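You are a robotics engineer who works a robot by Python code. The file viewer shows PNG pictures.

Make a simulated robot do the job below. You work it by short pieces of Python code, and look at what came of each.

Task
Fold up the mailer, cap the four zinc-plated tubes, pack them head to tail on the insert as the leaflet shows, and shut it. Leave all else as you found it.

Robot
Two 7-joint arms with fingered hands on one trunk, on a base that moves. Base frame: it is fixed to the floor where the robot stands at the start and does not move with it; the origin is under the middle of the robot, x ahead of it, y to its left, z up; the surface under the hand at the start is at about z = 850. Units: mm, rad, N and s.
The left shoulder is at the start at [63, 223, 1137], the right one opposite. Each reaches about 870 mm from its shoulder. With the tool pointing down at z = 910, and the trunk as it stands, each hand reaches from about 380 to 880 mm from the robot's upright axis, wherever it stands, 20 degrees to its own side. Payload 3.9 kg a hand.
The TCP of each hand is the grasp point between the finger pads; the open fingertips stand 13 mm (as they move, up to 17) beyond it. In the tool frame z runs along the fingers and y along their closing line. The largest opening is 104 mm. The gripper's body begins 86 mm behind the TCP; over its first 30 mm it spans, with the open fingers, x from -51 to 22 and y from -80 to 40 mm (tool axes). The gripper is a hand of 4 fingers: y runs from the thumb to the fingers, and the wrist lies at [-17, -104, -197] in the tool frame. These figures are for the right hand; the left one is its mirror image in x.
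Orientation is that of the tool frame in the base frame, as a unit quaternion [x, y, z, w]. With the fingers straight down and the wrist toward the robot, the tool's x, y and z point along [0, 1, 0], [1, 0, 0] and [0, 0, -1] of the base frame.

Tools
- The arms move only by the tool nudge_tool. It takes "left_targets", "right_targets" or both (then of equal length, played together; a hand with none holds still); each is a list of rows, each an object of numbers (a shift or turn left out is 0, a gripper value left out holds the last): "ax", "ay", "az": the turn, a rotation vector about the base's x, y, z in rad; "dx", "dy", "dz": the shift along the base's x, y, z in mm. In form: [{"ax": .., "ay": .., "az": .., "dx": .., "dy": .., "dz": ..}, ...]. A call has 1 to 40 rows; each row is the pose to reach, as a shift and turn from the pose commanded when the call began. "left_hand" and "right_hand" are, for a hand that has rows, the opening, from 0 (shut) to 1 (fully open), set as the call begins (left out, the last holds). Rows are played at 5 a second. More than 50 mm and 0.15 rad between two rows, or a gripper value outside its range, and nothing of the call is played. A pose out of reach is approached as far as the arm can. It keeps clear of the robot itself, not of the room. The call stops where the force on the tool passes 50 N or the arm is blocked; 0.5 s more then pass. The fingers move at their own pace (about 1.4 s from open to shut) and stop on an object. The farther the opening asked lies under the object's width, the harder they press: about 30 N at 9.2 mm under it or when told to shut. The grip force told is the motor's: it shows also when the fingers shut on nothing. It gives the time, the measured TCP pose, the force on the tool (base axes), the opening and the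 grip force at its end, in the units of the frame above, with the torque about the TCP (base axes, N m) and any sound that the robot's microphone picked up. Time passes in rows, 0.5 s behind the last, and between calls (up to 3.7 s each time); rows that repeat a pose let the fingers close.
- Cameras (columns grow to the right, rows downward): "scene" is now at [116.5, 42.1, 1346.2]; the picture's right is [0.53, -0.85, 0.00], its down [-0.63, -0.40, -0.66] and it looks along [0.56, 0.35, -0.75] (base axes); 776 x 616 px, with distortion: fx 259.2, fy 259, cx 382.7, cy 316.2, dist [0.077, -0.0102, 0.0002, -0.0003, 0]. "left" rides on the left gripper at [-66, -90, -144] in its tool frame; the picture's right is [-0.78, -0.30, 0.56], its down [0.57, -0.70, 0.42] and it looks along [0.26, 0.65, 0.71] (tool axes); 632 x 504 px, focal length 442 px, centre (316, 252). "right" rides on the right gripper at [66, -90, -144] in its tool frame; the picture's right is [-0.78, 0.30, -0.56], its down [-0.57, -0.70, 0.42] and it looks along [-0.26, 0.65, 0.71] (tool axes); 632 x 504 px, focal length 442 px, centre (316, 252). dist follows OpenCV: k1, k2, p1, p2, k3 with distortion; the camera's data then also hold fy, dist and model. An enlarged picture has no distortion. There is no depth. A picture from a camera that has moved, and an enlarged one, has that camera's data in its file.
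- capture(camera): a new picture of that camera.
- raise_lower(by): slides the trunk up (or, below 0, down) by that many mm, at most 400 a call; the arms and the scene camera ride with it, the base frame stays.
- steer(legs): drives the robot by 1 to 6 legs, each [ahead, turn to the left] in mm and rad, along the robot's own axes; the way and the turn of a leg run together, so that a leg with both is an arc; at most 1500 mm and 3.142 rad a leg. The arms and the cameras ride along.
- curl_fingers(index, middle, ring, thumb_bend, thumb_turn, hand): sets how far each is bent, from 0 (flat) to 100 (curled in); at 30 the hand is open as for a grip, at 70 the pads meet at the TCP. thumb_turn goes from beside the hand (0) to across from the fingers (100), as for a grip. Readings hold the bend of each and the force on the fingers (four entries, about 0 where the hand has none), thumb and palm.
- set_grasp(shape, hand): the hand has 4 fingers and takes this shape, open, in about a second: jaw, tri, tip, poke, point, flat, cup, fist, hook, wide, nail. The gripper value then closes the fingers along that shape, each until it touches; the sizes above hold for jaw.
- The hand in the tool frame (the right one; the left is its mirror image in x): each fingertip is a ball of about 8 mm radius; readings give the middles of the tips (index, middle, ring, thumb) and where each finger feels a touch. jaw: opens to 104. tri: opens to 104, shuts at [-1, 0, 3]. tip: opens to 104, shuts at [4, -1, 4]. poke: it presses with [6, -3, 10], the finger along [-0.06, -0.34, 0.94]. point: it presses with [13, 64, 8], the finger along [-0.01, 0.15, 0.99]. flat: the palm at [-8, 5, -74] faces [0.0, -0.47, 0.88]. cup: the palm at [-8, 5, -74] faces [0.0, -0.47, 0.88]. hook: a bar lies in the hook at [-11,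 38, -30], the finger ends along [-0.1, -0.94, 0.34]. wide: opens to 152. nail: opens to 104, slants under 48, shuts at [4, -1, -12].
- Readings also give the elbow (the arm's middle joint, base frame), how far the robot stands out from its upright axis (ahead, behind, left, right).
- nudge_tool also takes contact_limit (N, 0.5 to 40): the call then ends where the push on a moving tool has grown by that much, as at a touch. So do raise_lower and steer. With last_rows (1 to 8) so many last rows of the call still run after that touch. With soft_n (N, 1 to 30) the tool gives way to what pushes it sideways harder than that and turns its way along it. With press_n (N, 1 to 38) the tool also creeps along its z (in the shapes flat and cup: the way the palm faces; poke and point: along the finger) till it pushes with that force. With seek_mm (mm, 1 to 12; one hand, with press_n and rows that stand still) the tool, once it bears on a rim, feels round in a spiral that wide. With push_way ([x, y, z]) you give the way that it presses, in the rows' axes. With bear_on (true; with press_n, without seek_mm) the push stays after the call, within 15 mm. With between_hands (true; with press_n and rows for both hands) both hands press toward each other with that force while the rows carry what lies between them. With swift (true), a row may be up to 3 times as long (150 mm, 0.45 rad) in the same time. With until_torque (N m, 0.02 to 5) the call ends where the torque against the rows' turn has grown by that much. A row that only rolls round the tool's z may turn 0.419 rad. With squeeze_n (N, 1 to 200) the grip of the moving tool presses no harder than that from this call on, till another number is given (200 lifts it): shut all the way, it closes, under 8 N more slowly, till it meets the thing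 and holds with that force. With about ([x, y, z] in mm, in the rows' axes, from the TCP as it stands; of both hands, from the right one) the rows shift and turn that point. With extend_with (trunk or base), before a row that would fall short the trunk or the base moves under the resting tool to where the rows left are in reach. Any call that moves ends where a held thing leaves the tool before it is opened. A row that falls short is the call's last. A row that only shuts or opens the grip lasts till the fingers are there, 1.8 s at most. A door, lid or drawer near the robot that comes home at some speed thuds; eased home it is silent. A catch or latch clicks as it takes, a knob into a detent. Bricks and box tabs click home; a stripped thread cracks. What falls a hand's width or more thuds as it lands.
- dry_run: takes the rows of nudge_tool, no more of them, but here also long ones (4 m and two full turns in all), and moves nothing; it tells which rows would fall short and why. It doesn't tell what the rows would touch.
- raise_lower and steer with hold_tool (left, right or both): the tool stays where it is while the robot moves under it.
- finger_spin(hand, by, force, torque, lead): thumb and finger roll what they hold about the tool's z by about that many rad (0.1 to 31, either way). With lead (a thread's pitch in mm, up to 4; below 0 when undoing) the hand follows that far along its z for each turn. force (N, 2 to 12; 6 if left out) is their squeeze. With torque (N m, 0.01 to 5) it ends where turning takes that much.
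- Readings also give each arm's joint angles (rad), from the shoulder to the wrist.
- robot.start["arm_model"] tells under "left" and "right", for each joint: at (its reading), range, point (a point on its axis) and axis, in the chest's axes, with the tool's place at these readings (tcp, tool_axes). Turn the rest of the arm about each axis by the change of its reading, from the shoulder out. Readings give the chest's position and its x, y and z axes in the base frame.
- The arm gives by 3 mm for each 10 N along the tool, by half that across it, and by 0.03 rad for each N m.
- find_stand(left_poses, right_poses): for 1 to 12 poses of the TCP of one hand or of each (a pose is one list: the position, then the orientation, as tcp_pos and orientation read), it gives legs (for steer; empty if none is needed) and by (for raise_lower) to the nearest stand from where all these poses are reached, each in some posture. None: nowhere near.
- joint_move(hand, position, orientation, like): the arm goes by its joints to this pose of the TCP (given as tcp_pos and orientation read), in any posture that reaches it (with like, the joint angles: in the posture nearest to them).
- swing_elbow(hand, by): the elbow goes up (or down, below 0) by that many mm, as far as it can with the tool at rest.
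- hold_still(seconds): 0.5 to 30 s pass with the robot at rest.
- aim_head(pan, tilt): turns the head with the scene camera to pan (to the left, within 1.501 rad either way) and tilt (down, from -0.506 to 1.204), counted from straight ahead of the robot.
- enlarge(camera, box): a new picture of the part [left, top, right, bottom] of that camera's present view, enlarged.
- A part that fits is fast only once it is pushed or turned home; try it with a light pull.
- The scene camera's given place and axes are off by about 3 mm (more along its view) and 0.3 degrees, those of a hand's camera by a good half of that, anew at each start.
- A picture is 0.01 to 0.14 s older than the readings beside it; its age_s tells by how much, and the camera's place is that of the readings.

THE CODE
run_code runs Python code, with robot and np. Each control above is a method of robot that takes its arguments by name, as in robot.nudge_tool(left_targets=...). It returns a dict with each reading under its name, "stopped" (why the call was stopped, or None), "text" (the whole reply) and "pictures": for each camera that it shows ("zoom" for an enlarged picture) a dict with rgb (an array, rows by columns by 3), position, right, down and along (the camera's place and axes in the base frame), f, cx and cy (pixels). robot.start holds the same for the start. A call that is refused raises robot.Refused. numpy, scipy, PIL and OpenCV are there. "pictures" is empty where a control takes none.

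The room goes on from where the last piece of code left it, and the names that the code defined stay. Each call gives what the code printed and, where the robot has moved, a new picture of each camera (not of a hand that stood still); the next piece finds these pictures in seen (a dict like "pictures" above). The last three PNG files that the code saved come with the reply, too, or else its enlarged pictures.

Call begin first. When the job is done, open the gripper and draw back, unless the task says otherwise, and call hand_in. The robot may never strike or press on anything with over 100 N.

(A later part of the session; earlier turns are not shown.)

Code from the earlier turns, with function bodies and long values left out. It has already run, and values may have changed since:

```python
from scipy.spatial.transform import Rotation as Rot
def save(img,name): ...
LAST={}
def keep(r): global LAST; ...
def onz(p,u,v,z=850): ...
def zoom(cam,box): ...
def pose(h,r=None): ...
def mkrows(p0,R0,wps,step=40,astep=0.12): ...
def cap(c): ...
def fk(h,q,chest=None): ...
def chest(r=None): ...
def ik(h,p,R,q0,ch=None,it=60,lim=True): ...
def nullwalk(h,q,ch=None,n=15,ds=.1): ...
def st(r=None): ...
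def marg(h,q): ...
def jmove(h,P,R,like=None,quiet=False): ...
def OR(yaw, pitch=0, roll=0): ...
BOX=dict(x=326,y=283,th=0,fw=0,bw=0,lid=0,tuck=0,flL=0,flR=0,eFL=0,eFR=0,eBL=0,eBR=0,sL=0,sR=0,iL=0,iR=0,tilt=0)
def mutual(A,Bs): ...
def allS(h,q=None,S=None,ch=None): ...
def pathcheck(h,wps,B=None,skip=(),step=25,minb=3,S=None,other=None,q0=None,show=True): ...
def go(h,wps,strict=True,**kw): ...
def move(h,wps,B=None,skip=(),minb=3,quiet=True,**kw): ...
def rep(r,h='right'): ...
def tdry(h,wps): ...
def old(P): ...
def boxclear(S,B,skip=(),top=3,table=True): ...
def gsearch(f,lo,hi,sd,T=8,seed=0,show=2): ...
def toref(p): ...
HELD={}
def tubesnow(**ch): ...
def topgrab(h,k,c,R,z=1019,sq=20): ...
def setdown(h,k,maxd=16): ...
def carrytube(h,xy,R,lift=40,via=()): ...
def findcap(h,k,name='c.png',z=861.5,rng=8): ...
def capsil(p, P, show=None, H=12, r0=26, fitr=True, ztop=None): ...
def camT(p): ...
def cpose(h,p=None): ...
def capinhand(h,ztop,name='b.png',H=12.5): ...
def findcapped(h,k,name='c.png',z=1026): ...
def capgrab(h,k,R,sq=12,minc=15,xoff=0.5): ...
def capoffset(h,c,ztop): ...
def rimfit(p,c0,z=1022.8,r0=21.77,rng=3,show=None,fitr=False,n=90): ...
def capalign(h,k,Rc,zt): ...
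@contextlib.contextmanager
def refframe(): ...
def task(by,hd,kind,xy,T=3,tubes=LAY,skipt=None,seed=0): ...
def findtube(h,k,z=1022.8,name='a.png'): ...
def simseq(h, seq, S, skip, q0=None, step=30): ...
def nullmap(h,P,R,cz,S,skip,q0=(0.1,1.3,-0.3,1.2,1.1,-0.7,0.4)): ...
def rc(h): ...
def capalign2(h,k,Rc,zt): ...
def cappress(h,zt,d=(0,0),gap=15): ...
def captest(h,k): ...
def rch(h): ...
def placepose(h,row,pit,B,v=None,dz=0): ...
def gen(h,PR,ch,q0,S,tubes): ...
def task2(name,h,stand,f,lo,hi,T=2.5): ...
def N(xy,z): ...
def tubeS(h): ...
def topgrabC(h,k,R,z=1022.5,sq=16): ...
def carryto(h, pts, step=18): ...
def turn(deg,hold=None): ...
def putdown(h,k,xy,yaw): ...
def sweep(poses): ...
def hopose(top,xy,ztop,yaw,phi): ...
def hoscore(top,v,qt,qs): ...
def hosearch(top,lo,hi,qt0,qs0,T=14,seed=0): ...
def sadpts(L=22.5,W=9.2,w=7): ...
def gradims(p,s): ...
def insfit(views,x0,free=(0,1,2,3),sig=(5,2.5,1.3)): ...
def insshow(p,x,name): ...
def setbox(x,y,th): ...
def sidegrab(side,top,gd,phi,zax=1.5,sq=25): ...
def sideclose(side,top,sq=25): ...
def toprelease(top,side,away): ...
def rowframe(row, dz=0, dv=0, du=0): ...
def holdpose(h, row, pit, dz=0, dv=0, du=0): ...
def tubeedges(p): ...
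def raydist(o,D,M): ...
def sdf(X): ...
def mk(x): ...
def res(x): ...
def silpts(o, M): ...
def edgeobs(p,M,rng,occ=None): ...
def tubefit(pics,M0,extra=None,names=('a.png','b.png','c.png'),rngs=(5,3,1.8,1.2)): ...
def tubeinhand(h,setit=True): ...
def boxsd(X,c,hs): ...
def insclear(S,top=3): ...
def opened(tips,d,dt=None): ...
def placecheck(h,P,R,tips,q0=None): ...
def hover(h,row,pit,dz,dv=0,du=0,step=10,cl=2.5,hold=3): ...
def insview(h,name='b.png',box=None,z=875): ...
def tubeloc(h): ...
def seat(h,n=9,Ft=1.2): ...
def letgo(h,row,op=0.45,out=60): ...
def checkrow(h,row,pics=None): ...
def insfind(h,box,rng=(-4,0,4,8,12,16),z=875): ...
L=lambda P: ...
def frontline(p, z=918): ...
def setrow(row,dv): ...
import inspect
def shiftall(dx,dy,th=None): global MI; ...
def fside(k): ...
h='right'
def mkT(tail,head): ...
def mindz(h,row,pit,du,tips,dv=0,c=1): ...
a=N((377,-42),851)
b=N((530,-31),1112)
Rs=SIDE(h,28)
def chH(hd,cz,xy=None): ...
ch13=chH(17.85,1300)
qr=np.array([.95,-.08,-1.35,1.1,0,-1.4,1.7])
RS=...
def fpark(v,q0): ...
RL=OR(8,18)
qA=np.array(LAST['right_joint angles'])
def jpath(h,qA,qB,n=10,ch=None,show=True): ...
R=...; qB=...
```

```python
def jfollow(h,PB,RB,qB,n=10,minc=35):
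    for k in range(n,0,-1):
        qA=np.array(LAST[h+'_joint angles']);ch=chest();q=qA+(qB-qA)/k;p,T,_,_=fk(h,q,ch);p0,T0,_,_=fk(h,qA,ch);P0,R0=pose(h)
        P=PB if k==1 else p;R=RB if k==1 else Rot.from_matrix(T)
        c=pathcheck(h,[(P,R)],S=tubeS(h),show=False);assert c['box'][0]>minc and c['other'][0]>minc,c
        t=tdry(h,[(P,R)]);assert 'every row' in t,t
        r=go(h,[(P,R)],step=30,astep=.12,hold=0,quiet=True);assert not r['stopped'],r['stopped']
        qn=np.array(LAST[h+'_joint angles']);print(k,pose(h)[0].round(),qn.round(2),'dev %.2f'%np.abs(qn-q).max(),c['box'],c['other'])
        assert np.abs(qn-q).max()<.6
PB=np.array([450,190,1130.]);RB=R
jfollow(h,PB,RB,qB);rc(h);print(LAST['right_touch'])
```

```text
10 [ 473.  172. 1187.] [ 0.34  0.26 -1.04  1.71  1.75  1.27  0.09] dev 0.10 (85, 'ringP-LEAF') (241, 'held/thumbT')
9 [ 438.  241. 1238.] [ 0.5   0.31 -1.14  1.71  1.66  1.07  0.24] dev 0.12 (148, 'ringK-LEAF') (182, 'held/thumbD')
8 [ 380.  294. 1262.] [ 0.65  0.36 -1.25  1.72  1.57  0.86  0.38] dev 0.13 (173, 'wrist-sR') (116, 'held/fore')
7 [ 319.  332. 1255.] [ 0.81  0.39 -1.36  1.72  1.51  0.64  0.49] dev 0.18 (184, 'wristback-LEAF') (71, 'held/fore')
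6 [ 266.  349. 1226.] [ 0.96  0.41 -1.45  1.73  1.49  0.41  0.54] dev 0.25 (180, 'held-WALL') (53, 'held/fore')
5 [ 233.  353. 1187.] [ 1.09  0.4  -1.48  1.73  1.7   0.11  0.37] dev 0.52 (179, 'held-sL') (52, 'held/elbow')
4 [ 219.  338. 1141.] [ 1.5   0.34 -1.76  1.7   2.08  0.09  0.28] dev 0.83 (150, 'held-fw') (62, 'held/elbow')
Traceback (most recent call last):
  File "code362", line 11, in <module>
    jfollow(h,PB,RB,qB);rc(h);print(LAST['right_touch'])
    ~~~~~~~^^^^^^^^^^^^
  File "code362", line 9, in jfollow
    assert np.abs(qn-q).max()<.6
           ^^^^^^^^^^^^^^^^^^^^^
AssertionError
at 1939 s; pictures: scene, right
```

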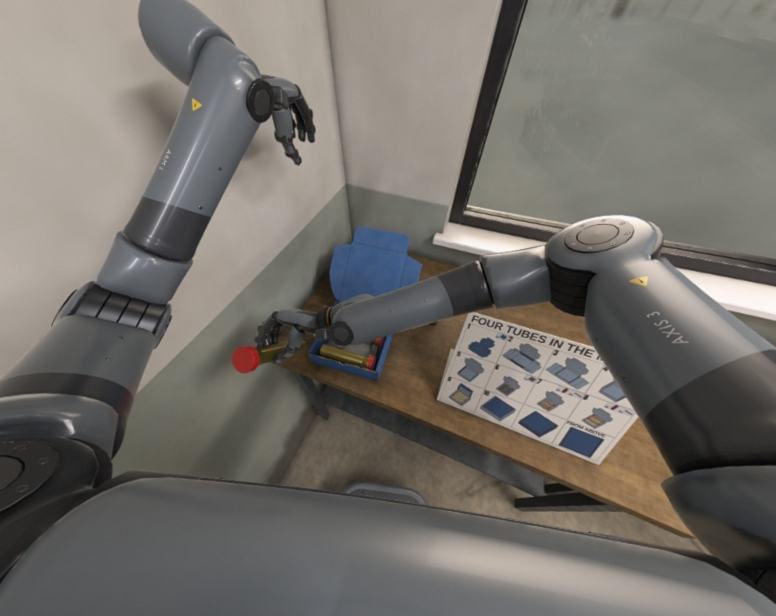

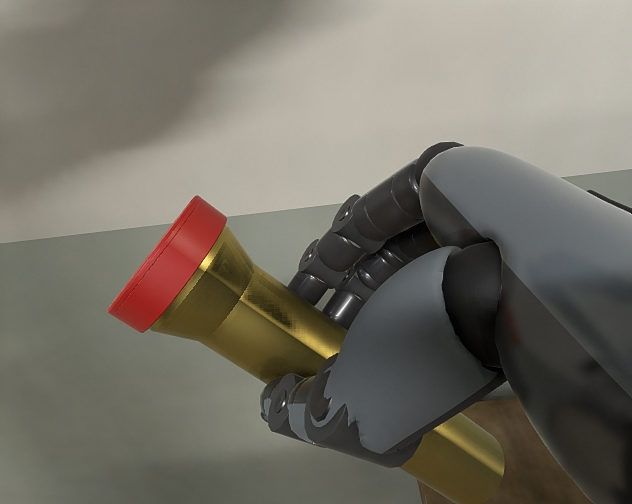

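```python
rc(h);qA=np.array(LAST['right_joint angles'])
for kk,qq,el in sorted(nullwalk(h,qA,chest(),n=14,ds=.2),key=lambda t:t[0]):print(kk,qq.round(2),fk(h,qq,chest())[2][3].round())
t=robot.dry_run(right_targets=mkrows(*pose(h),[(PB,RB)],50,.15))['text'];print(t[:900])
```

```text
clear right (227, 'wristback-leaf') [(190, 'middleP-WALL'), (211, 'ringT-sL'), (212, 'ringT-iL')] elb [ 371. -124. 1429.] q [ 1.5   0.34 -1.76  1.7   2.08  0.09  0.28]
-11 [ 2.33 -0.4  -2.56  1.64  2.29  1.1   1.21] [ 185.   50. 1537.]
-10 [ 2.29 -0.33 -2.52  1.65  2.24  1.05  1.16] [ 203.   42. 1543.]
-9 [ 2.22 -0.23 -2.46  1.66  2.17  0.96  1.09] [ 231.   28. 1546.]
-8 [ 2.14 -0.13 -2.39  1.68  2.11  0.86  1.02] [ 259.   11. 1544.]
-7 [ 2.06 -0.03 -2.32  1.69  2.05  0.76  0.94] [ 286.   -9. 1539.]
-6 [ 1.98  0.06 -2.24  1.7   1.99  0.65  0.87] [ 310.  -30. 1530.]
-5 [ 1.89  0.14 -2.16  1.7   1.95  0.55  0.8 ] [ 330.  -51. 1516.]
-4 [ 1.79  0.21 -2.07  1.71  1.92  0.44  0.73] [ 348.  -72. 1496.]
-3 [ 1.7   0.26 -1.98  1.71  1.9   0.33  0.64] [ 359.  -89. 1476.]
-2 [ 1.61  0.3  -1.89  1.72  1.92  0.23  0.54] [ 366. -105. 1455.]
-1 [ 1.54  0.33 -1.82  1.71  1.98  0.15  0.41] [ 371. -118. 1439.]
1 [ 1.48  0.35 -1.72  1.69  2.2   0.05  0.13] [ 373. -128. 1425.]
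2 [ 1.47  0.35 -1.7   1.68  2.34  0.02 -0.01] [ 373. -128. 1423.]
3 [ 1.46  0.35 -1.68  1.65  2.47 -0.01 -0.15] [ 373. -129. 1421.]
4 [ 1.47  0.34 -1.67  1.63  2.61 -0.03 -0.28] [ 372. -125. 1423.]
5 [ 1.47  0.34 -1.66  1.61  2.76 -0.05 -0.42] [ 372. -125. 1423.]
6 [ 1.48  0.34 -1.66  1.59  2.86 -0.07 -0.52] [ 372. -124. 1426.]
right hand would fall short: row 4, 5, 6, 7, 8, 9, 10 (row 4: the arm would meet the robot's body; short by 22.0 mm and 0.122 rad; another posture of the arm reaches the last pose; with extend_with the robot looks for a place from which the rows are in reach)
right fingertips at the last pose, as now bent (base frame): [[470.0, 201.0, 1129.0], [473.0, 181.0, 1129.0], [475.0, 161.0, 1132.0], [426.0, 186.0, 1123.0]]
at 1939 s; pictures: scene
```

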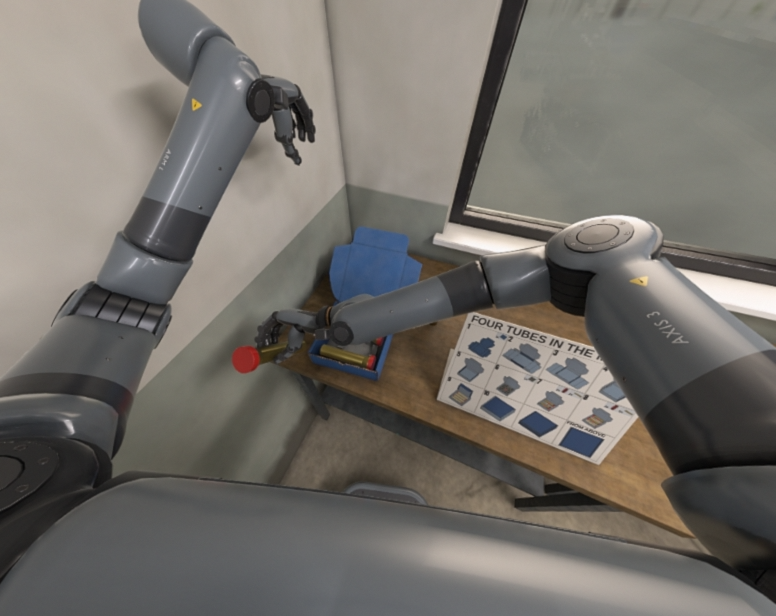

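```python
def jc2(h,qA,qB,n=16):
    ch=chest();oth=allS('left' if h=='right' else 'right');wb=wm=(999,'')
    for f in np.linspace(0,1,n+1):
        A=allS(h,qA+(qB-qA)*f,tubeS(h),ch);wb=min(wb,boxclear(A,BOX,(),1)[0]);wm=min(wm,mutual(A,oth))
    return wb,wm
PB=np.array([420,200,1150.]);qB,e,_=ik(h,PB,RB,qB)
for kk,qq,el in sorted([(0,qB,None)]+nullwalk(h,qB,chest(),n=9,ds=.2)[::2],key=lambda t:t[0]):print(kk,qq.round(2),fk(h,qq,chest())[2][3].round(),jc2(h,qA,qq))
```

```text
-9 [ 1.65  0.45 -1.85  1.91  0.74 -1.41  2.26] [ 378. -141. 1481.] ((119, 'held-fw'), (92, 'held/elbow'))
-7 [ 1.41  0.46 -1.67  1.89  0.59 -1.55  2.1 ] [ 381. -163. 1416.] ((115, 'held-fw'), (92, 'held/elbow'))
-5 [ 1.19  0.43 -1.49  1.86  0.41 -1.66  1.92] [ 368. -177. 1355.] ((115, 'held-fw'), (92, 'held/elbow'))
-3 [ 0.98  0.35 -1.33  1.82  0.21 -1.72  1.73] [ 340. -180. 1297.] ((117, 'held-fw'), (92, 'held/elbow'))
-1 [ 0.78  0.24 -1.17  1.77  0.   -1.74  1.53] [ 300. -177. 1247.] ((125, 'held-fw'), (92, 'held/elbow'))
0 [ 0.7   0.17 -1.1   1.75 -0.11 -1.73  1.44] [ 277. -169. 1227.] ((133, 'held-fw'), (92, 'held/elbow'))
2 [ 0.53  0.02 -0.97  1.69 -0.32 -1.69  1.24] [ 226. -152. 1198.] ((149, 'held-fw'), (90, 'cam/elbow'))
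4 [ 0.37 -0.15 -0.85  1.65 -0.54 -1.6   1.06] [ 170. -128. 1183.] ((147, 'middleP-WALL'), (59, 'indexK/elbow'))
6 [ 0.21 -0.34 -0.74  1.6  -0.75 -1.48  0.9 ] [ 114.  -98. 1185.] ((118, 'held-WALL'), (16, 'indexK/elbow'))
at 1939 s; pictures: none, as the robot has not moved
```

```python
r=jmove(h,PB,RB,like=[0.85,0.28,-1.22,1.79,0.07,-1.73,1.6]);rc(h);print(LAST['right_touch'])
T=tubeinhand(h)
```

```text
Traceback (most recent call last):
  File "code365", line 1, in <module>
    r=jmove(h,PB,RB,like=[0.85,0.28,-1.22,1.79,0.07,-1.73,1.6]);rc(h);print(LAST['right_touch'])
  File "code29", line 4, in jmove
    r=keep(robot.joint_move(hand=h,position=[float(x) for x in P],orientation=[float(x) for x in R.as_quat()],**kw))
           ~~~~~~~~~~~~~~~~^^^^^^^^^^^^^^^^^^^^^^^^^^^^^^^^^^^^^^^^^^^^^^^^^^^^^^^^^^^^^^^^^^^^^^^^^^^^^^^^^^^^^^^^
Refused: it found no way there; nothing moved
at 1939 s; pictures: scene
```

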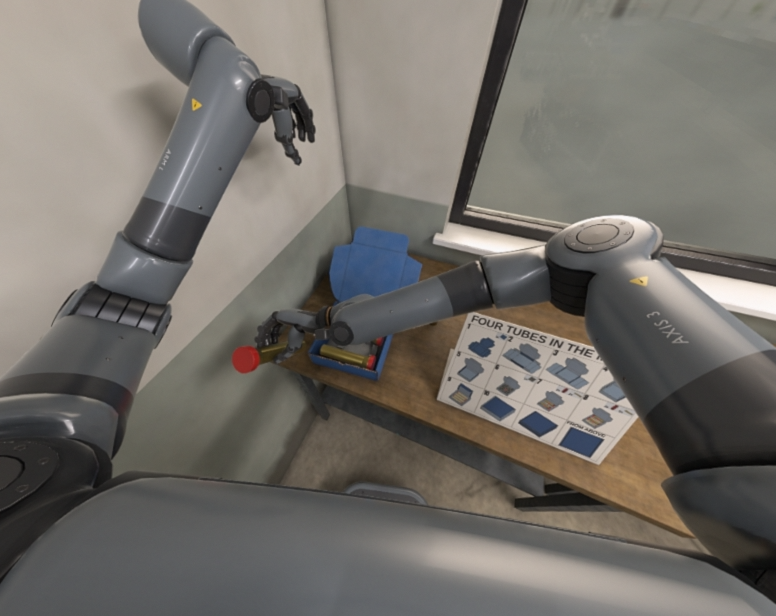

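```python
qB=np.array([0.78,0.24,-1.17,1.77,0.,-1.74,1.53]);W=jpath(h,qA,qB)
```

```text
[ 192.  326. 1130.] [ 1.43  0.33 -1.7   1.71  1.87 -0.09  0.4 ] (151, 'held-fw') (101, 'held/elbow')
[ 179.  315. 1118.] [ 1.36  0.32 -1.64  1.72  1.66 -0.27  0.53] (150, 'held-fw') (117, 'held/elbow')
[ 181.  306. 1107.] [ 1.28  0.31 -1.58  1.72  1.46 -0.46  0.65] (143, 'held-fw') (131, 'indexK/elbow')
[ 195.  300. 1097.] [ 1.21  0.3  -1.52  1.73  1.25 -0.64  0.78] (133, 'held-fw') (128, 'cam/elbow')
[ 220.  296. 1092.] [ 1.14  0.29 -1.47  1.74  1.04 -0.82  0.9 ] (125, 'held-fw') (121, 'cam/elbow')
[ 255.  291. 1092.] [ 1.07  0.28 -1.41  1.74  0.83 -1.01  1.03] (128, 'held-fw') (116, 'cam/elbow')
[ 296.  281. 1098.] [ 1.    0.27 -1.35  1.75  0.62 -1.19  1.15] (144, 'held-fw') (116, 'cam/elbow')
[ 341.  264. 1111.] [ 0.92  0.26 -1.29  1.76  0.42 -1.37  1.28] (164, 'held-fw') (122, 'cam/fore')
[ 384.  237. 1128.] [ 0.85  0.25 -1.23  1.76  0.21 -1.56  1.4 ] (177, 'held-fw') (131, 'cam/fore')
[ 422.  198. 1149.] [ 0.78  0.24 -1.17  1.77  0.   -1.74  1.53] (150, 'held-LEAF') (143, 'cam/fore')
at 1939 s; pictures: none, as the robot has not moved
```

```python
for i in (6,7,5):
    try:
        r=jmove(h,W[i][0],W[i][1],like=qA+(qB-qA)*(i+1)/10);break
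    except robot.Refused as e:print(i,e)
rc(h);print(LAST['right_touch'])
```

```text
6 it found no way there; nothing moved
7 it found no way there; nothing moved
5 it found no way there; nothing moved
   clear right (227, 'wristback-leaf') [(190, 'middleP-WALL'), (211, 'ringT-sL'), (212, 'ringT-iL')] elb [ 371. -124. 1429.] q [ 1.5   0.34 -1.76  1.7   2.08  0.09  0.28]
[[9.1, 16.8, 5.4], [-10.7, 16.3, 6.0], [-30.9, 15.7, 2.4], [0.2, -19.2, 2.9]]
at 1939 s; pictures: scene
```

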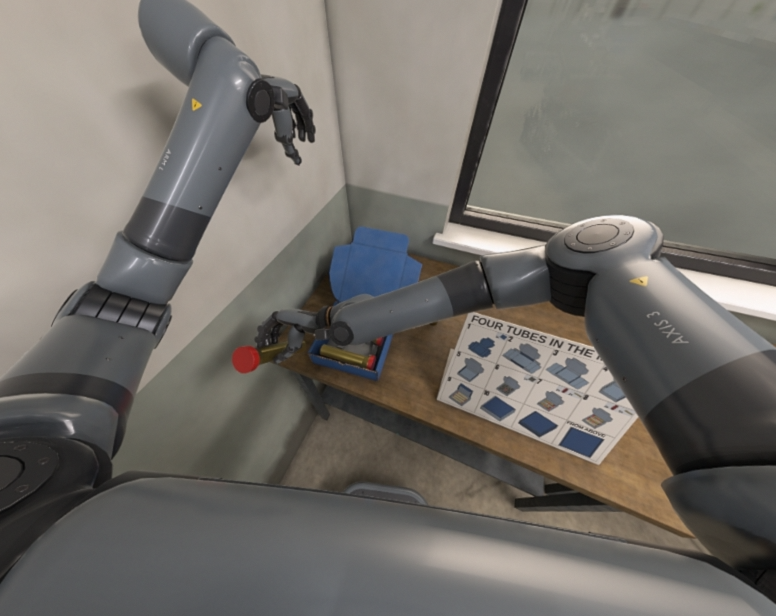

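```python
p0,R0=pose(h)
for d in ([100,-60,30],[110,-100,60],[60,-120,60],[120,-40,0]):
    c=pathcheck(h,[(p0+d,R0)],S=tubeS(h));print(d,c['q'].round(2),tdry(h,[(p0+d,R0)])[:160])
for i in (0,1,2,3):print(i,tdry(h,[W[i]])[:260])
```

```text
right box (150, 'held-fw') other (99, 'held/elbow') room (164, 'wristback-leaf') marg (0.78, 4) e0
[100, -60, 30] [ 1.12  0.6  -1.3   1.71  2.01 -0.41  0.03] every row is in reach
right fingertips at the last pose, as now bent (base frame): [[316.0, 299.0, 1179.0], [331.0, 298.0, 1165.0], [347.0, 296.0, 1154.0], [310
right box (153, 'held-fw') other (96, 'held/elbow') room (172, 'wrist-leaf') marg (0.67, 4) e0
[110, -100, 60] [ 1.14  0.76 -1.27  1.85  2.08 -0.44  0.03] every row is in reach
right fingertips at the last pose, as now bent (base frame): [[326.0, 259.0, 1209.0], [341.0, 258.0, 1195.0], [357.0, 256.0, 1184.0], [320
right box (156, 'held-fw') other (96, 'held/elbow') room (189, 'wrist-leaf') marg (0.45, 4) e0
[60, -120, 60] [ 1.26  0.86 -1.47  2.06  2.   -0.22  0.17] every row is in reach
right fingertips at the last pose, as now bent (base frame): [[276.0, 239.0, 1209.0], [291.0, 238.0, 1195.0], [307.0, 236.0, 1184.0], [270
right box (139, 'held-fw') other (102, 'held/elbow') room (143, 'wristback-leaf') marg (0.8, 2) e0
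[120, -40, 0] [ 1.05  0.47 -1.22  1.51  2.03 -0.52 -0.1 ] every row is in reach
right fingertips at the last pose, as now bent (base frame): [[336.0, 319.0, 1149.0], [351.0, 318.0, 1135.0], [367.0, 316.0, 1124.0], [330
0 every row is in reach
right fingertips at the last pose, as now bent (base frame): [[186.0, 347.0, 1137.0], [201.0, 347.0, 1123.0], [218.0, 345.0, 1111.0], [185.0, 303.0, 1125.0]]
1 every row is in reach
right fingertips at the last pose, as now bent (base frame): [[172.0, 336.0, 1122.0], [187.0, 335.0, 1109.0], [204.0, 334.0, 1098.0], [174.0, 290.0, 1114.0]]
2 every row is in reach
right fingertips at the last pose, as now bent (base frame): [[173.0, 327.0, 1108.0], [189.0, 326.0, 1096.0], [207.0, 324.0, 1087.0], [176.0, 281.0, 1105.0]]
3 every row is in reach
right fingertips at the last pose, as now bent (base frame): [[188.0, 321.0, 1096.0], [205.0, 319.0, 1086.0], [224.0, 315.0, 1079.0], [189.0, 276.0, 1097.0]]
at 1939 s; pictures: scene
```

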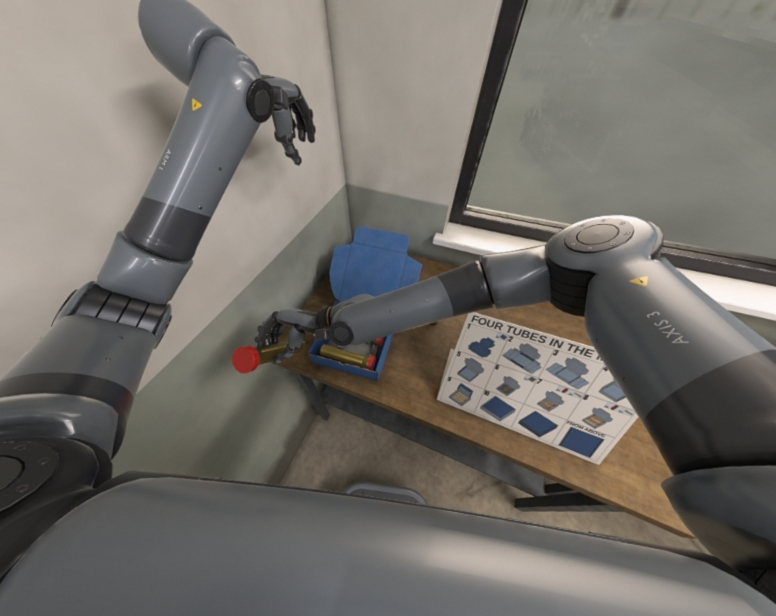

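```python
for d in ([55,-30,10],[110,-60,20]):
    r=go(h,[(p0+d,R0)],step=30,hold=0,quiet=True);rc(h)
```

```text
clear right (183, 'wristback-leaf') [(183, 'wristback-LEAF'), (209, 'ringT-fw'), (212, 'ringT-iL')] elb [ 377. -195. 1371.] q [ 1.23  0.51 -1.48  1.72  1.94 -0.22  0.17]
   clear right (150, 'wristback-leaf') [(150, 'wristback-LEAF'), (216, 'ringT-fw'), (226, 'ringT-iL')] elb [ 371. -226. 1347.] q [ 1.09  0.57 -1.26  1.65  2.03 -0.46 -0.03]
at 1941 s; pictures: scene, right
```

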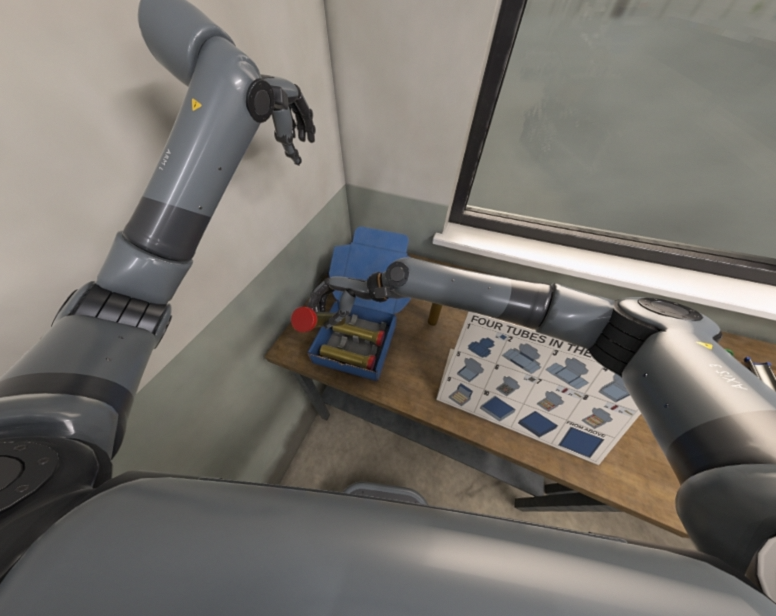

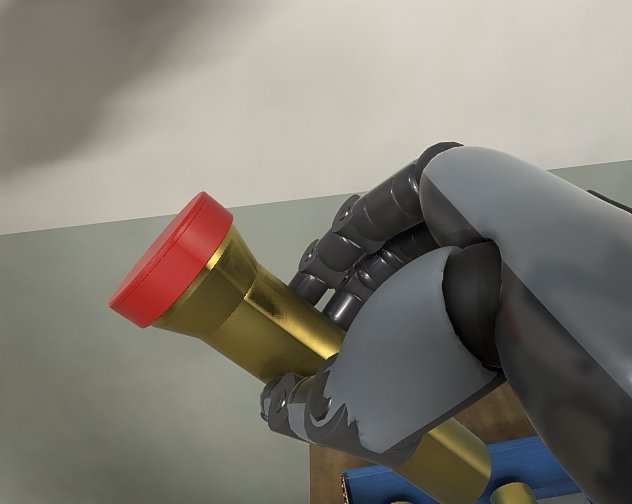

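```python
print(LAST['right_touch'],LAST['right_fingertips'],LAST['right_opening'],LAST['right_grip force'] if 'right_grip force' in LAST else '')
rep(LAST,h)
T=tubeinhand(h);T=tubeinhand(h);print(pose(h)[1].inv().apply([0,0,-1]).round(2))
```

```text
[[8.5, 16.8, 5.3], [-11.2, 16.3, 5.4], [-31.2, 15.5, 2.9], [0.0, -19.0, 3.7]] [[8.5, 21.3, 3.5], [-11.2, 21.6, 3.9], [-31.2, 20.4, 0.4], [-0.3, -24.0, 3.3]] 26.4 
None [330.9, 277.1, 1160.2] F [-0.4, -0.1, -4.0] op 26.4 21.8 [11.5, 5.0, 1.1, 0.0, 19.5, 0.0] []
fit change [ 2.1  1.7  2.   5.8 -5.6] n [60] inl 52
tube in hand: tail [-102.8   -5.4   13.7] head [71.9 -0.7  4.4]
fit change [ 0.  0. -0.  0. -0.] n [58] inl 52
tube in hand: tail [-102.8   -5.4   13.7] head [71.9 -0.7  4.4]
[-0.71 -0.23  0.66]
at 1941 s; pictures: a.png
```

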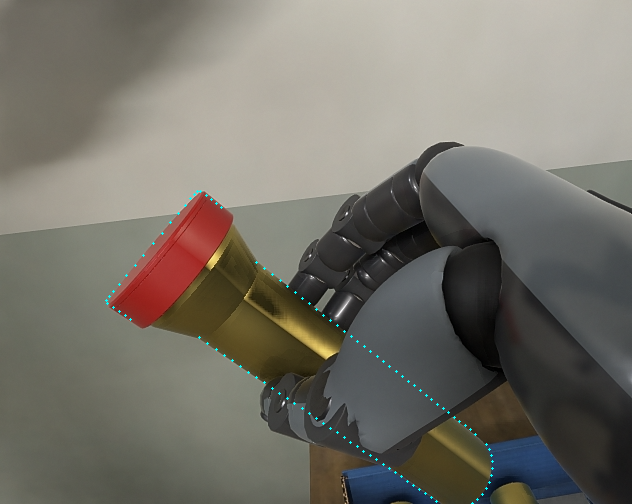

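```python
PB,RB=holdpose(h,2,9,dz=240,dv=-50)
p0,R0=pose(h);Rm=Rot.from_rotvec((RB*R0.inv()).as_rotvec()*.5)*R0;Pm=(p0+PB)/2+[0,0,0]
c=pathcheck(h,[(Pm,Rm),(PB,RB)],S=tubeS(h));print(c['q'].round(2));t=tdry(h,[(Pm,Rm),(PB,RB)]);print(t[:200])
if c['ok'] and 'every row' in t:
    r=go(h,[(Pm,Rm)],step=30,astep=.13,hold=0,quiet=True);rc(h)
    r=go(h,[(PB,RB)],step=30,astep=.13,hold=1,quiet=True);rc(h);rep(r,h);print(r['right_touch'])
    T=tubeinhand(h)
```

```text
right box (159, 'held-fw') other (91, 'wristback/fore') room (164, 'wristback-leaf') marg (0.0, 2) e79
[ 2.7  -0.4  -2.57  1.57  2.86 -0.3   1.38]
every row is in reach
right fingertips at the last pose, as now bent (base frame): [[454.0, 255.0, 1133.0], [458.0, 235.0, 1134.0], [458.0, 215.0, 1139.0], [412.0, 240.0, 1127.0]]
at 1941 s; pictures: scene
```

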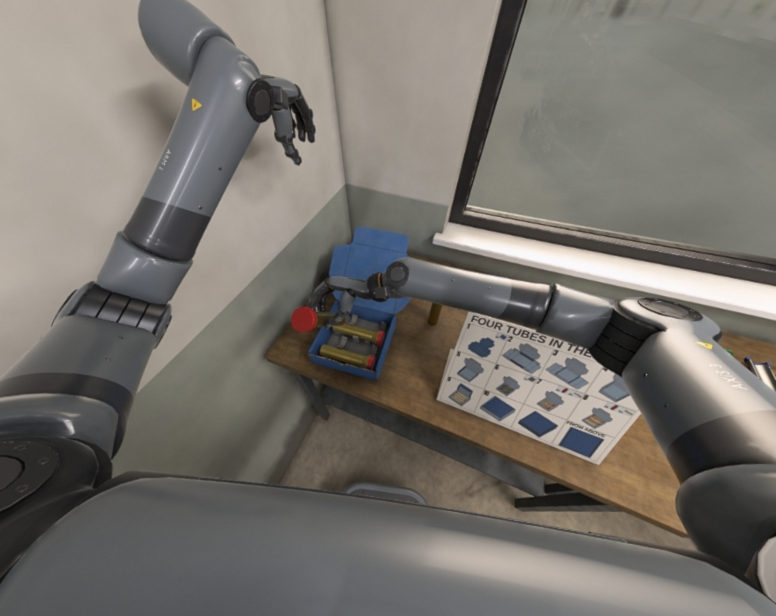

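```python
qB,e,_=ik(h,PB,RB,np.array([0.9,0.25,-1.25,1.7,0.1,-1.6,1.6]));print(qB.round(2),e)
qA=np.array(LAST['right_joint angles']);W=jpath(h,qA,qB,n=6)
jfollow(h,PB,RB,qB,n=6);rc(h);print(LAST['right_touch']);T=tubeinhand(h)
```

```text
[ 0.97  0.14 -1.27  1.52  0.15 -1.69  1.58] 0.04264951404014604
[ 317.  266. 1123.] [ 1.07  0.5  -1.26  1.63  1.71 -0.67  0.24] (122, 'held-fw') (179, 'held/elbow')
[ 323.  255. 1091.] [ 1.05  0.43 -1.26  1.61  1.4  -0.87  0.51] (104, 'held-fw') (196, 'cam/fore')
[ 345.  247. 1072.] [ 1.03  0.36 -1.26  1.59  1.09 -1.07  0.78] (101, 'held-iR') (180, 'cam/fore')
[ 376.  244. 1072.] [ 1.01  0.28 -1.27  1.57  0.78 -1.28  1.05] (115, 'held-iR') (154, 'wristback/fore')
[ 409.  244. 1092.] [ 0.99  0.21 -1.27  1.55  0.46 -1.48  1.31] (143, 'held-fw') (122, 'wristback/fore')
[ 435.  242. 1134.] [ 0.97  0.14 -1.27  1.52  0.15 -1.69  1.58] (181, 'held-LEAF') (98, 'wristback/fore')
6 [ 316.  267. 1122.] [ 1.24  0.53 -1.45  1.62  1.95 -0.52  0.16] dev 0.24 (122, 'held-fw') (166, 'held/elbow')
5 [ 314.  253. 1090.] [ 1.41  0.46 -1.64  1.6   1.85 -0.56  0.39] dev 0.25 (99, 'held-fw') (189, 'held/elbow')
4 [ 320.  246. 1066.] [ 1.56  0.34 -1.82  1.57  1.68 -0.58  0.7 ] dev 0.27 (94, 'held-fw') (180, 'cam/fore')
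SOUND heard thud, thud
Traceback (most recent call last):
  File "code372", line 3, in <module>
    jfollow(h,PB,RB,qB,n=6);rc(h);print(LAST['right_touch']);T=tubeinhand(h)
    ~~~~~~~^^^^^^^^^^^^^^^^
  File "code362", line 7, in jfollow
    r=go(h,[(P,R)],step=30,astep=.12,hold=0,quiet=True);assert not r['stopped'],r['stopped']
                                                               ^^^^^^^^^^^^^^^^
AssertionError: stopped in row 1 (right hand): the held thing left the tool; the commanded pose is now the measured one
at 1947 s; pictures: scene, right
```

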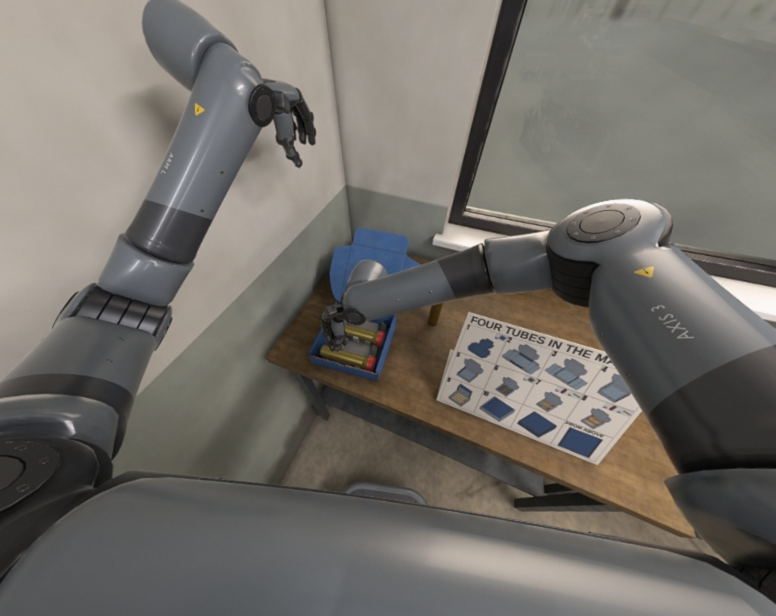

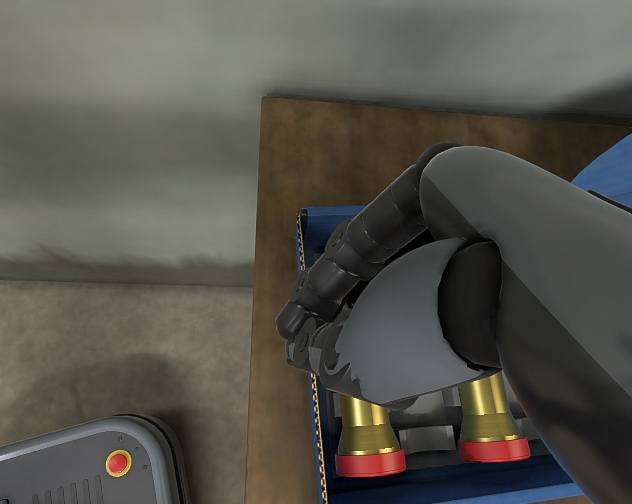

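```python
HELD.pop('right',None)
st()
p=zoom('scene',(230,330,530,540));save(p['rgb'],'a.png')
p=zoom('scene',(270,260,450,400));save(p['rgb'],'b.png')
p=zoom('right',(0,250,320,504));save(p['rgb'],'c.png')
```

```text
base [-52.7, -44.6, 0.314] chest [-53.4, -43.8, 1446.2] out [761.0, 236.0, 466.0, 291.0] elb [113.0, 414.3, 1338.6] [373.9, -121.7, 1448.2] 
 qL [0.836, 0.771, -0.25, 1.758, 0.696, -1.367, 0.424] 
 qR [1.559, 0.344, -1.817, 1.566, 1.677, -0.586, 0.698]
at 1951 s; pictures: a.png, b.png, c.png
```

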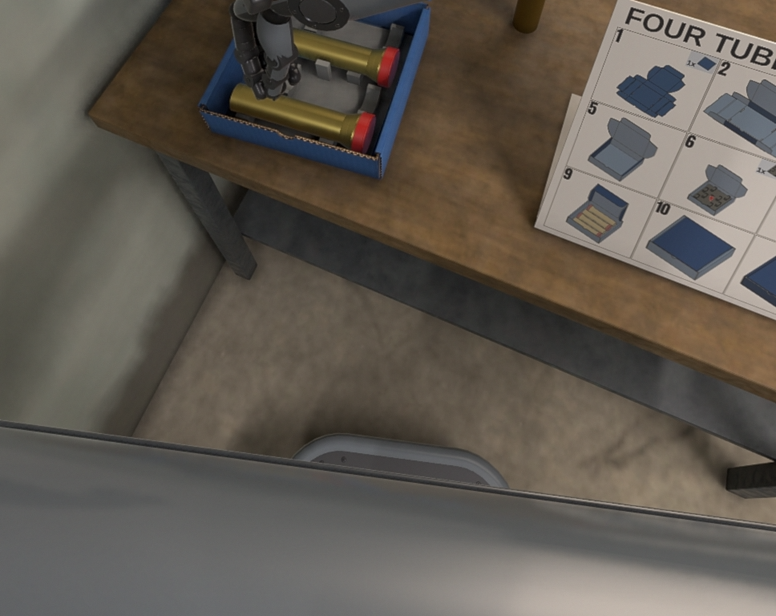

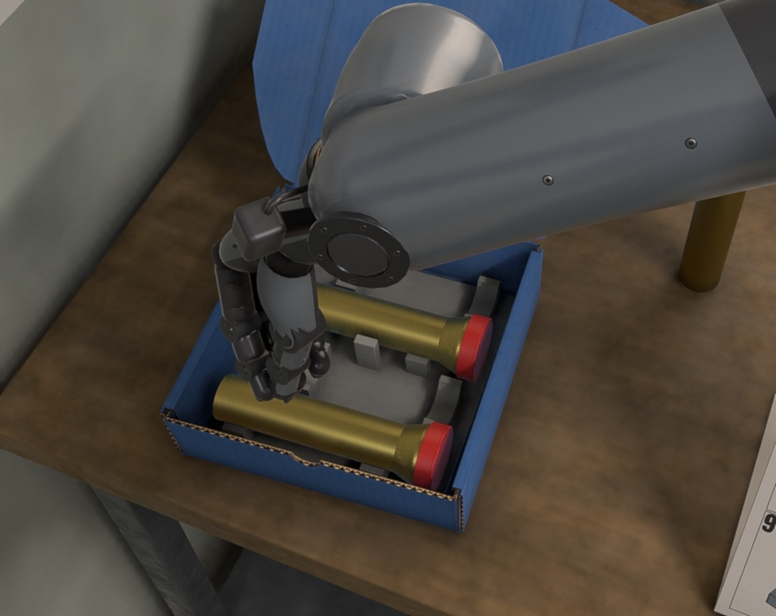

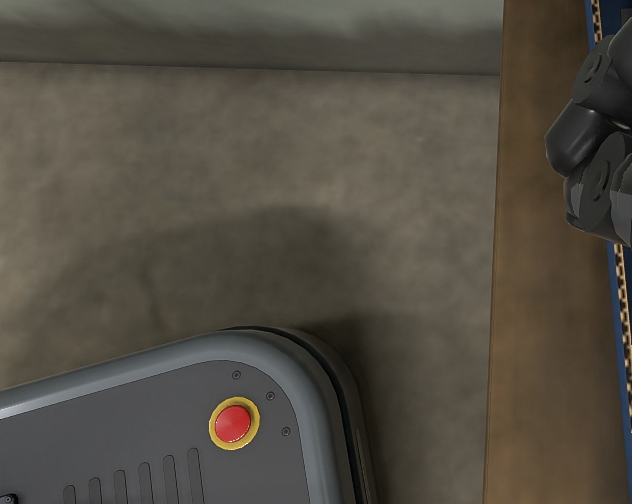

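```python
keep(robot.aim_head(pan=1.45,tilt=1.2));p=cap('scene');save(p['rgb'],'a.png')
keep(robot.aim_head(pan=-1.3,tilt=1.2));p=cap('scene');save(p['rgb'],'b.png')
keep(robot.aim_head(pan=0.3,tilt=1.2))
```

```text
at 1963 s; pictures: scene, a.png, b.png
```

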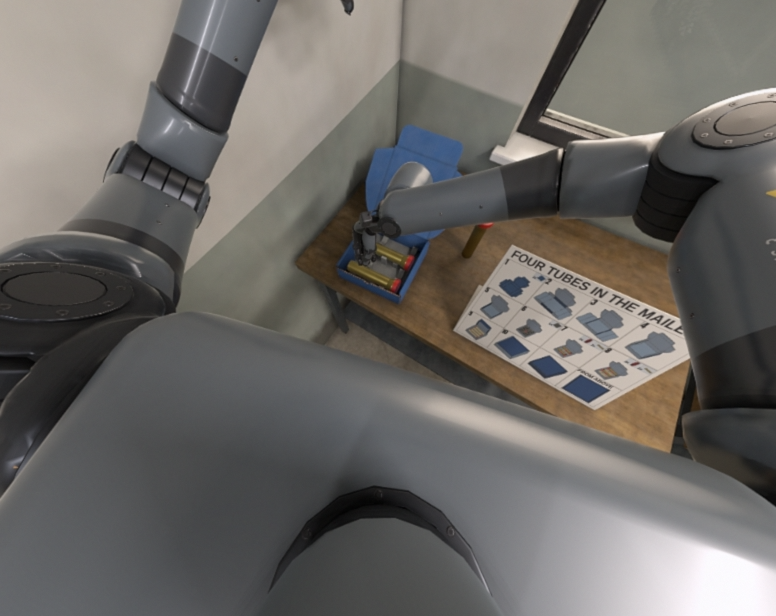

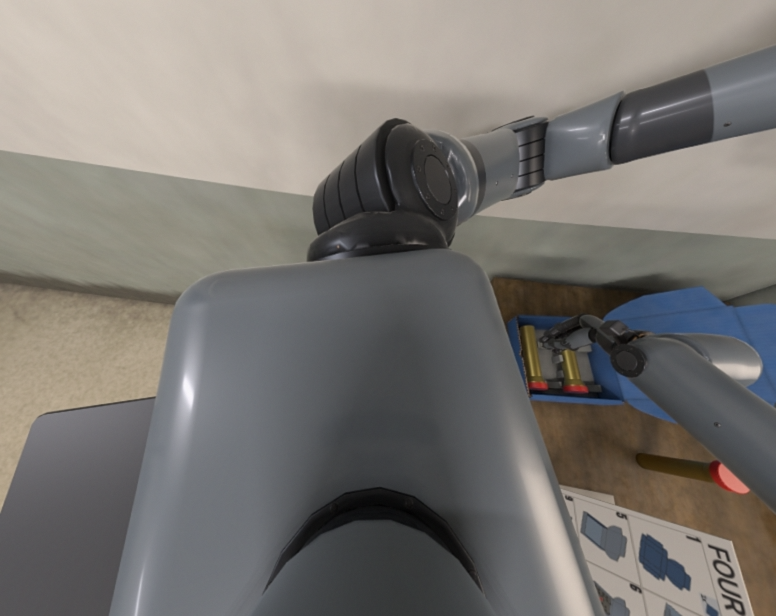

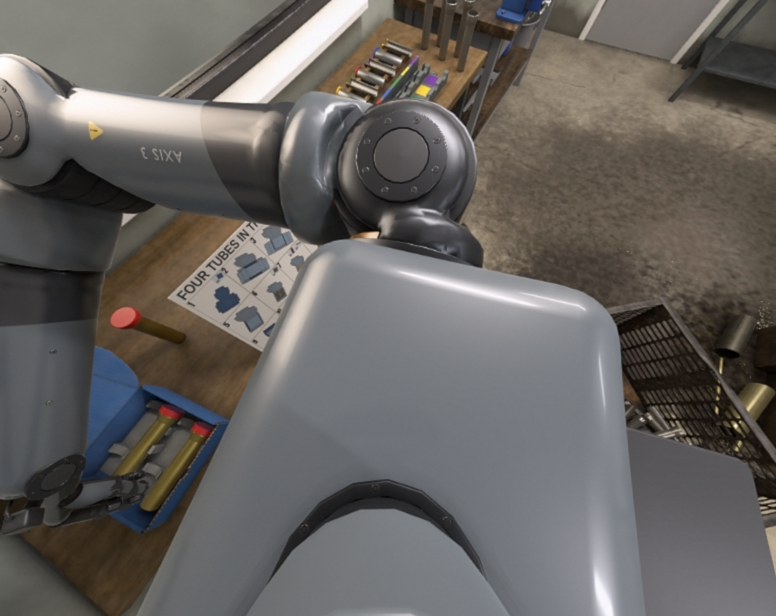

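```python
keep(robot.aim_head(pan=0.0,tilt=0.8))
p=cap('right');print(np.array(p['position']).round(),np.array(p['along']).round(2),np.array(p['right']).round(2),np.array(p['down']).round(2))
p0,R0=pose(h)
for rv in ([0,25,0],[0,35,0],[-15,30,0],[0,25,25]):
    R=Rot.from_rotvec(np.radians(rv))*R0;P=p0+[-50,-40,40]
    c=pathcheck(h,[(P,R)]);print(rv,c['q'].round(2),R.apply([-.26,.65,.71]).round(2),tdry(h,[(P,R)])[:100])
```

```text
[ 297.  220. 1243.] [ 0.11  0.34 -0.93] [0.99 0.03 0.13] [ 0.08 -0.94 -0.33]
right box (133, 'ringT-fw') other (185, 'cam/fore') room (196, 'wrist-leaf') marg (0.76, 5) e0
[0, 25, 0] [ 1.35  0.48 -1.56  1.58  2.11 -0.83  0.37] [-0.29  0.34 -0.89] every row is in reach
right fingertips at the last pose, as now bent (base frame): [[263.0, 215.0, 1
right box (131, 'ringT-fw') other (185, 'cam/fore') room (170, 'wrist-leaf') marg (0.62, 5) e0
[0, 35, 0] [ 1.25  0.43 -1.47  1.41  2.24 -0.98  0.24] [-0.44  0.34 -0.82] every row is in reach
right fingertips at the last pose, as now bent (base frame): [[263.0, 215.0, 1
right box (132, 'ringT-fw') other (170, 'fore/fore') room (223, 'wrist-leaf') marg (0.65, 5) e0
[-15, 30, 0] [ 1.39  0.3  -1.55  1.3   2.21 -1.14  0.39] [-0.39  0.1  -0.91] every row is in reach
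right fingertips at the last pose, as now bent (base frame): [[262.0, 215.0, 1
right box (131, 'ringT-fw') other (173, 'fore/fore') room (219, 'fore-leaf') marg (0.67, 5) e0
[0, 25, 25] [ 1.32  0.28 -1.46  1.27  2.19 -1.18 -0.11] [-0.43  0.27 -0.86] every row is in reach
right fingertips at the last pose, as now bent (base frame): [[260.0, 212.0, 1
at 1970 s; pictures: scene
```

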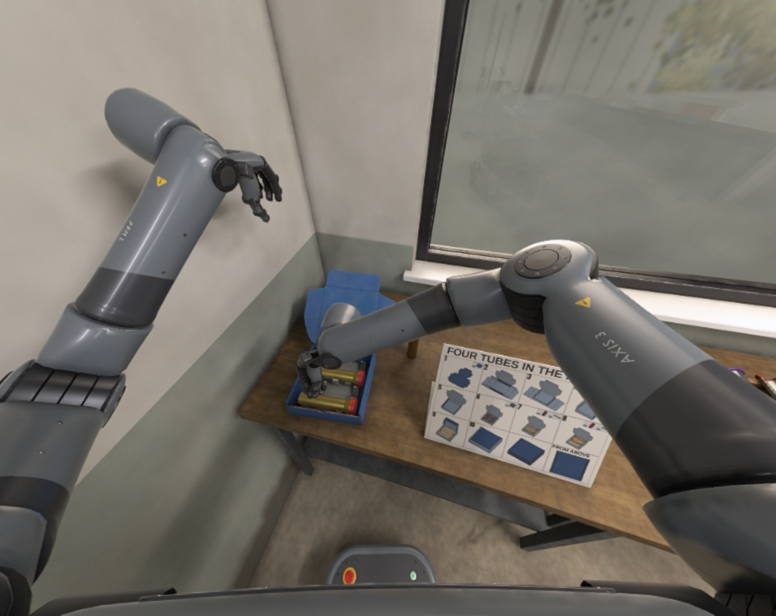

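```python
R=Rot.from_rotvec(np.radians([-8,22,0]))*R0;P=p0+[-60,-20,40]
r=move(h,[(P,R)],step=25,astep=.12,hand=0.6);rc(h)
```

```text
right box (134, 'ringT-fw') other (159, 'cam/fore') room (243, 'wrist-leaf') marg (0.75, 2) e0
   clear right (243, 'wrist-leaf') [(146, 'ringD-fw'), (174, 'ringT-iR'), (174, 'ringT-tR')] elb [ 373. -134. 1419.] q [ 1.42  0.35 -1.58  1.49  2.06 -0.92  0.49]
at 1974 s; pictures: scene, right
```

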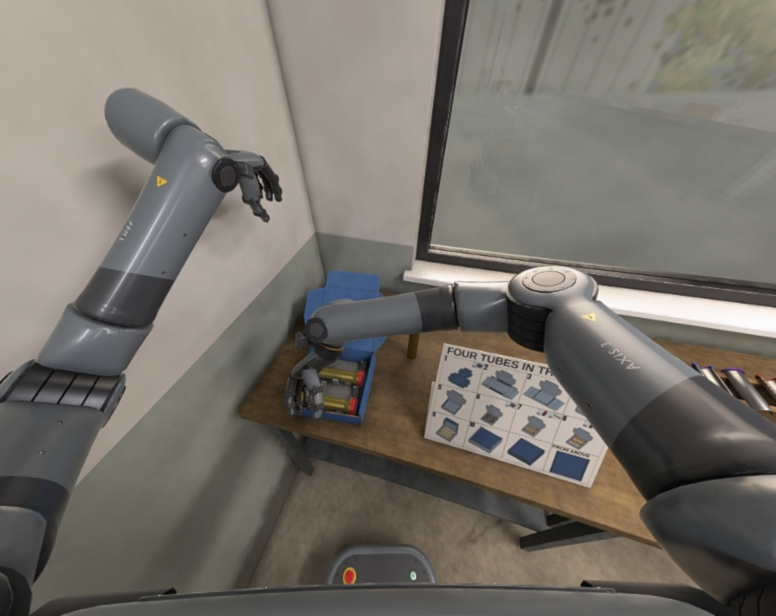

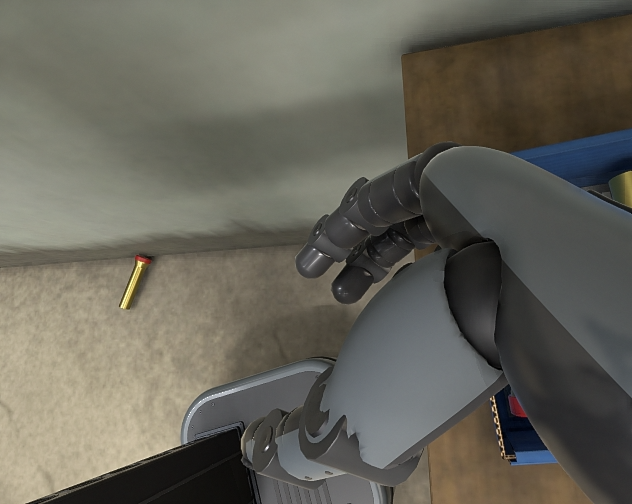

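```python
p=zoom('right',(90,235,190,325));save(p['rgb'],'a.png')
p0_=cap('right')
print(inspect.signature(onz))
a=onz(p0_,(143,259),26);b=onz(p0_,(124,308),18);print(a,b,np.linalg.norm(a-b), old(a),old(b))
for uv in((0,267),(150,255),(300,243)):print(onz(p0_,uv,0))
print(LAST.keys());print(robot.start['arm_model']['left']['point'] if 'point' in robot.start['arm_model']['left'] else robot.start['arm_model']['left'].keys())
print(robot.start['text'][:3000])
```

```text
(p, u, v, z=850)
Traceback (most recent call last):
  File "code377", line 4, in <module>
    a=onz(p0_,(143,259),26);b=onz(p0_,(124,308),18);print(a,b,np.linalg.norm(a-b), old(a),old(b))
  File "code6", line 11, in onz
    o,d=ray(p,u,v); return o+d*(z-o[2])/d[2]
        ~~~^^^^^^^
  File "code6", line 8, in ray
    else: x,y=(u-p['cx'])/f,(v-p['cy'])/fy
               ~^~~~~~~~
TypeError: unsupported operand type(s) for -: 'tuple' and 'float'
at 1974 s; pictures: a.png
```

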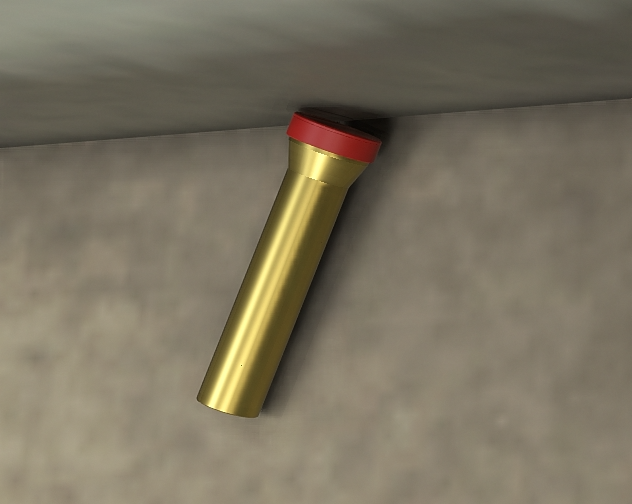

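```python
a=onz(p,338,128,26);b=onz(p,228,410,18);print(a,b,np.linalg.norm(a-b), old(a),old(b))
for uv in((0,267),(150,255),(300,243)):print(onz(p0_,*uv,0))
print(list(LAST.keys()))
print(robot.start['text'][:1800])
c=(a+b)/2
for yaw in(0,90,150,180):
    R=OR(yaw);ps=[[float(x) for x in np.r_[c[:2],22,R.as_quat()]]]
    for hh in('left','right'):
        try:print(yaw,hh,robot.find_stand(**{hh+'_poses':ps})['text'][:300])
        except Exception as e:print(e)
```

```text
[-624.97611776  504.39034699   26.        ] [-685.7078477   337.26685339   18.        ] 177.9960818002299 [-619.78192166  504.49892755   26.        ] [-680.72615738  337.45281036   18.        ]
[-1266.95417103   493.64614591     0.        ]
[-621.61859242  519.45508305    0.        ]
[-88.40352048 540.77997933   0.        ]
['stopped', 'text', 'time_s', 'left_tcp_pos', 'left_orientation', 'left_ft_force', 'left_torque', 'left_opening', 'left_grasp_force', 'left_shape', 'left_bend', 'left_finger forces', 'left_fingertips', 'left_joint angles', 'left_elbow', 'right_tcp_pos', 'right_orientation', 'right_ft_force', 'right_torque', 'right_opening', 'right_grasp_force', 'right_shape', 'right_bend', 'right_finger forces', 'right_fingertips', 'right_joint angles', 'right_elbow', "right joints allow a turn about the tool's z of", 'trunk travel left (down, up)', 'robot x, y, heading', 'stands out', 'chest position', 'chest axes', 'head pan, tilt', 'stops so far', 'pictures']
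time_s: 0.0
left_tcp_pos: [364.3, 484.2, 1052.9]
left_orientation: [0.708, 0.707, 0.0, 0.001]
left_ft_force: [-0.6, 0.5, -0.7]
left_torque: [-0.02, -0.02, 0.01]
left_opening: 103.8
left_grasp_force: 0.1
left_shape: jaw
left_bend: [30.0, 30.0, 30.0, 30.0, 98.0]
left_finger forces: [0.0, 0.0, 0.1, 0.1, 0.1, 0.1]
left_fingertips: [[-11.3, 58.2, 2.8], [11.3, 59.5, 3.9], [34.9, 59.7, 0.3], [-0.3, -60.3, 1.0]]
left_joint angles: [-0.353, 0.984, 0.986, 2.334, 1.365, -1.714, 0.187]
left_elbow: [5.4, 471.6, 1003.5]
right_tcp_pos: [556.0, 103.9, 1051.3]
right_orientation: [0.707, 0.707, 0.0, 0.0]
right_ft_force: [0.0, 0.5, 0.4]
right_torque: [0.0, 0.02, -0.02]
right_opening: 103.5
right_grasp_force: 0.1
right_shape: jaw
right_bend: [30.0, 30.0, 30.0, 30.0, 98.0]
right_finger forces: [0.0, 0.0, 0.0, 0.1, 0.0, 0.1]
right_fingertips: [[11.8, 59.0, 2.7], [-11.7, 60.5, 4.4], [-35.5, 59.3, -0.1], [-0.5, -59.5, 1.4]]
right_joint angles: [1.733, 0.565, -1.197, 1.456, -1.969, 1.508, -1.895]
right_elbow: [372.3, -246.8, 1227.7]
trunk travel left (down, up): [-589.0, 351.0]
robot x, y, heading: [3.0, 0.8, 0.002]
stands out: [633.0, 235.0, 543.0, 309.0]
chest position: [1.2, 0.0, 1135.7]
chest axes: [[1.0, 0.0, -0.0001], [0.0, 1.0, -0.0002], [0.0001, 0.0002, 1.0]]
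head pan, tilt: [0.564, 0.846]
0 left legs: [[0.0, -0.675], [-480.2, 0.0], [0.0, 0.675]]
by: -800.0
0 right legs: [[0.0, -0.464], [-1006.2, 0.0], [0.0, 1.511]]
by: -800.0
90 left legs: [[0.0, -0.644], [-375.0, 0.0], [0.0, 0.644]]
by: -800.0
90 right legs: [[0.0, -0.38], [-807.8, 0.0], [0.0, 1.428]]
by: -800.0
150 left legs: [[0.0, -0.588], [-270.4, 0.0], [0.0, 0.588]]
by: -800.0
150 right legs: [[0.0, -0.464], [-670.8, 0.0], [0.0, 1.511]]
by: -800.0
180 left legs: [[0.0, -0.588], [-270.4, 0.0], [0.0, 0.588]]
by: -800.0
180 right legs: [[0.0, -0.405], [-571.2, 0.0], [0.0, 1.976]]
by: -800.0
at 1974 s; pictures: scene
```

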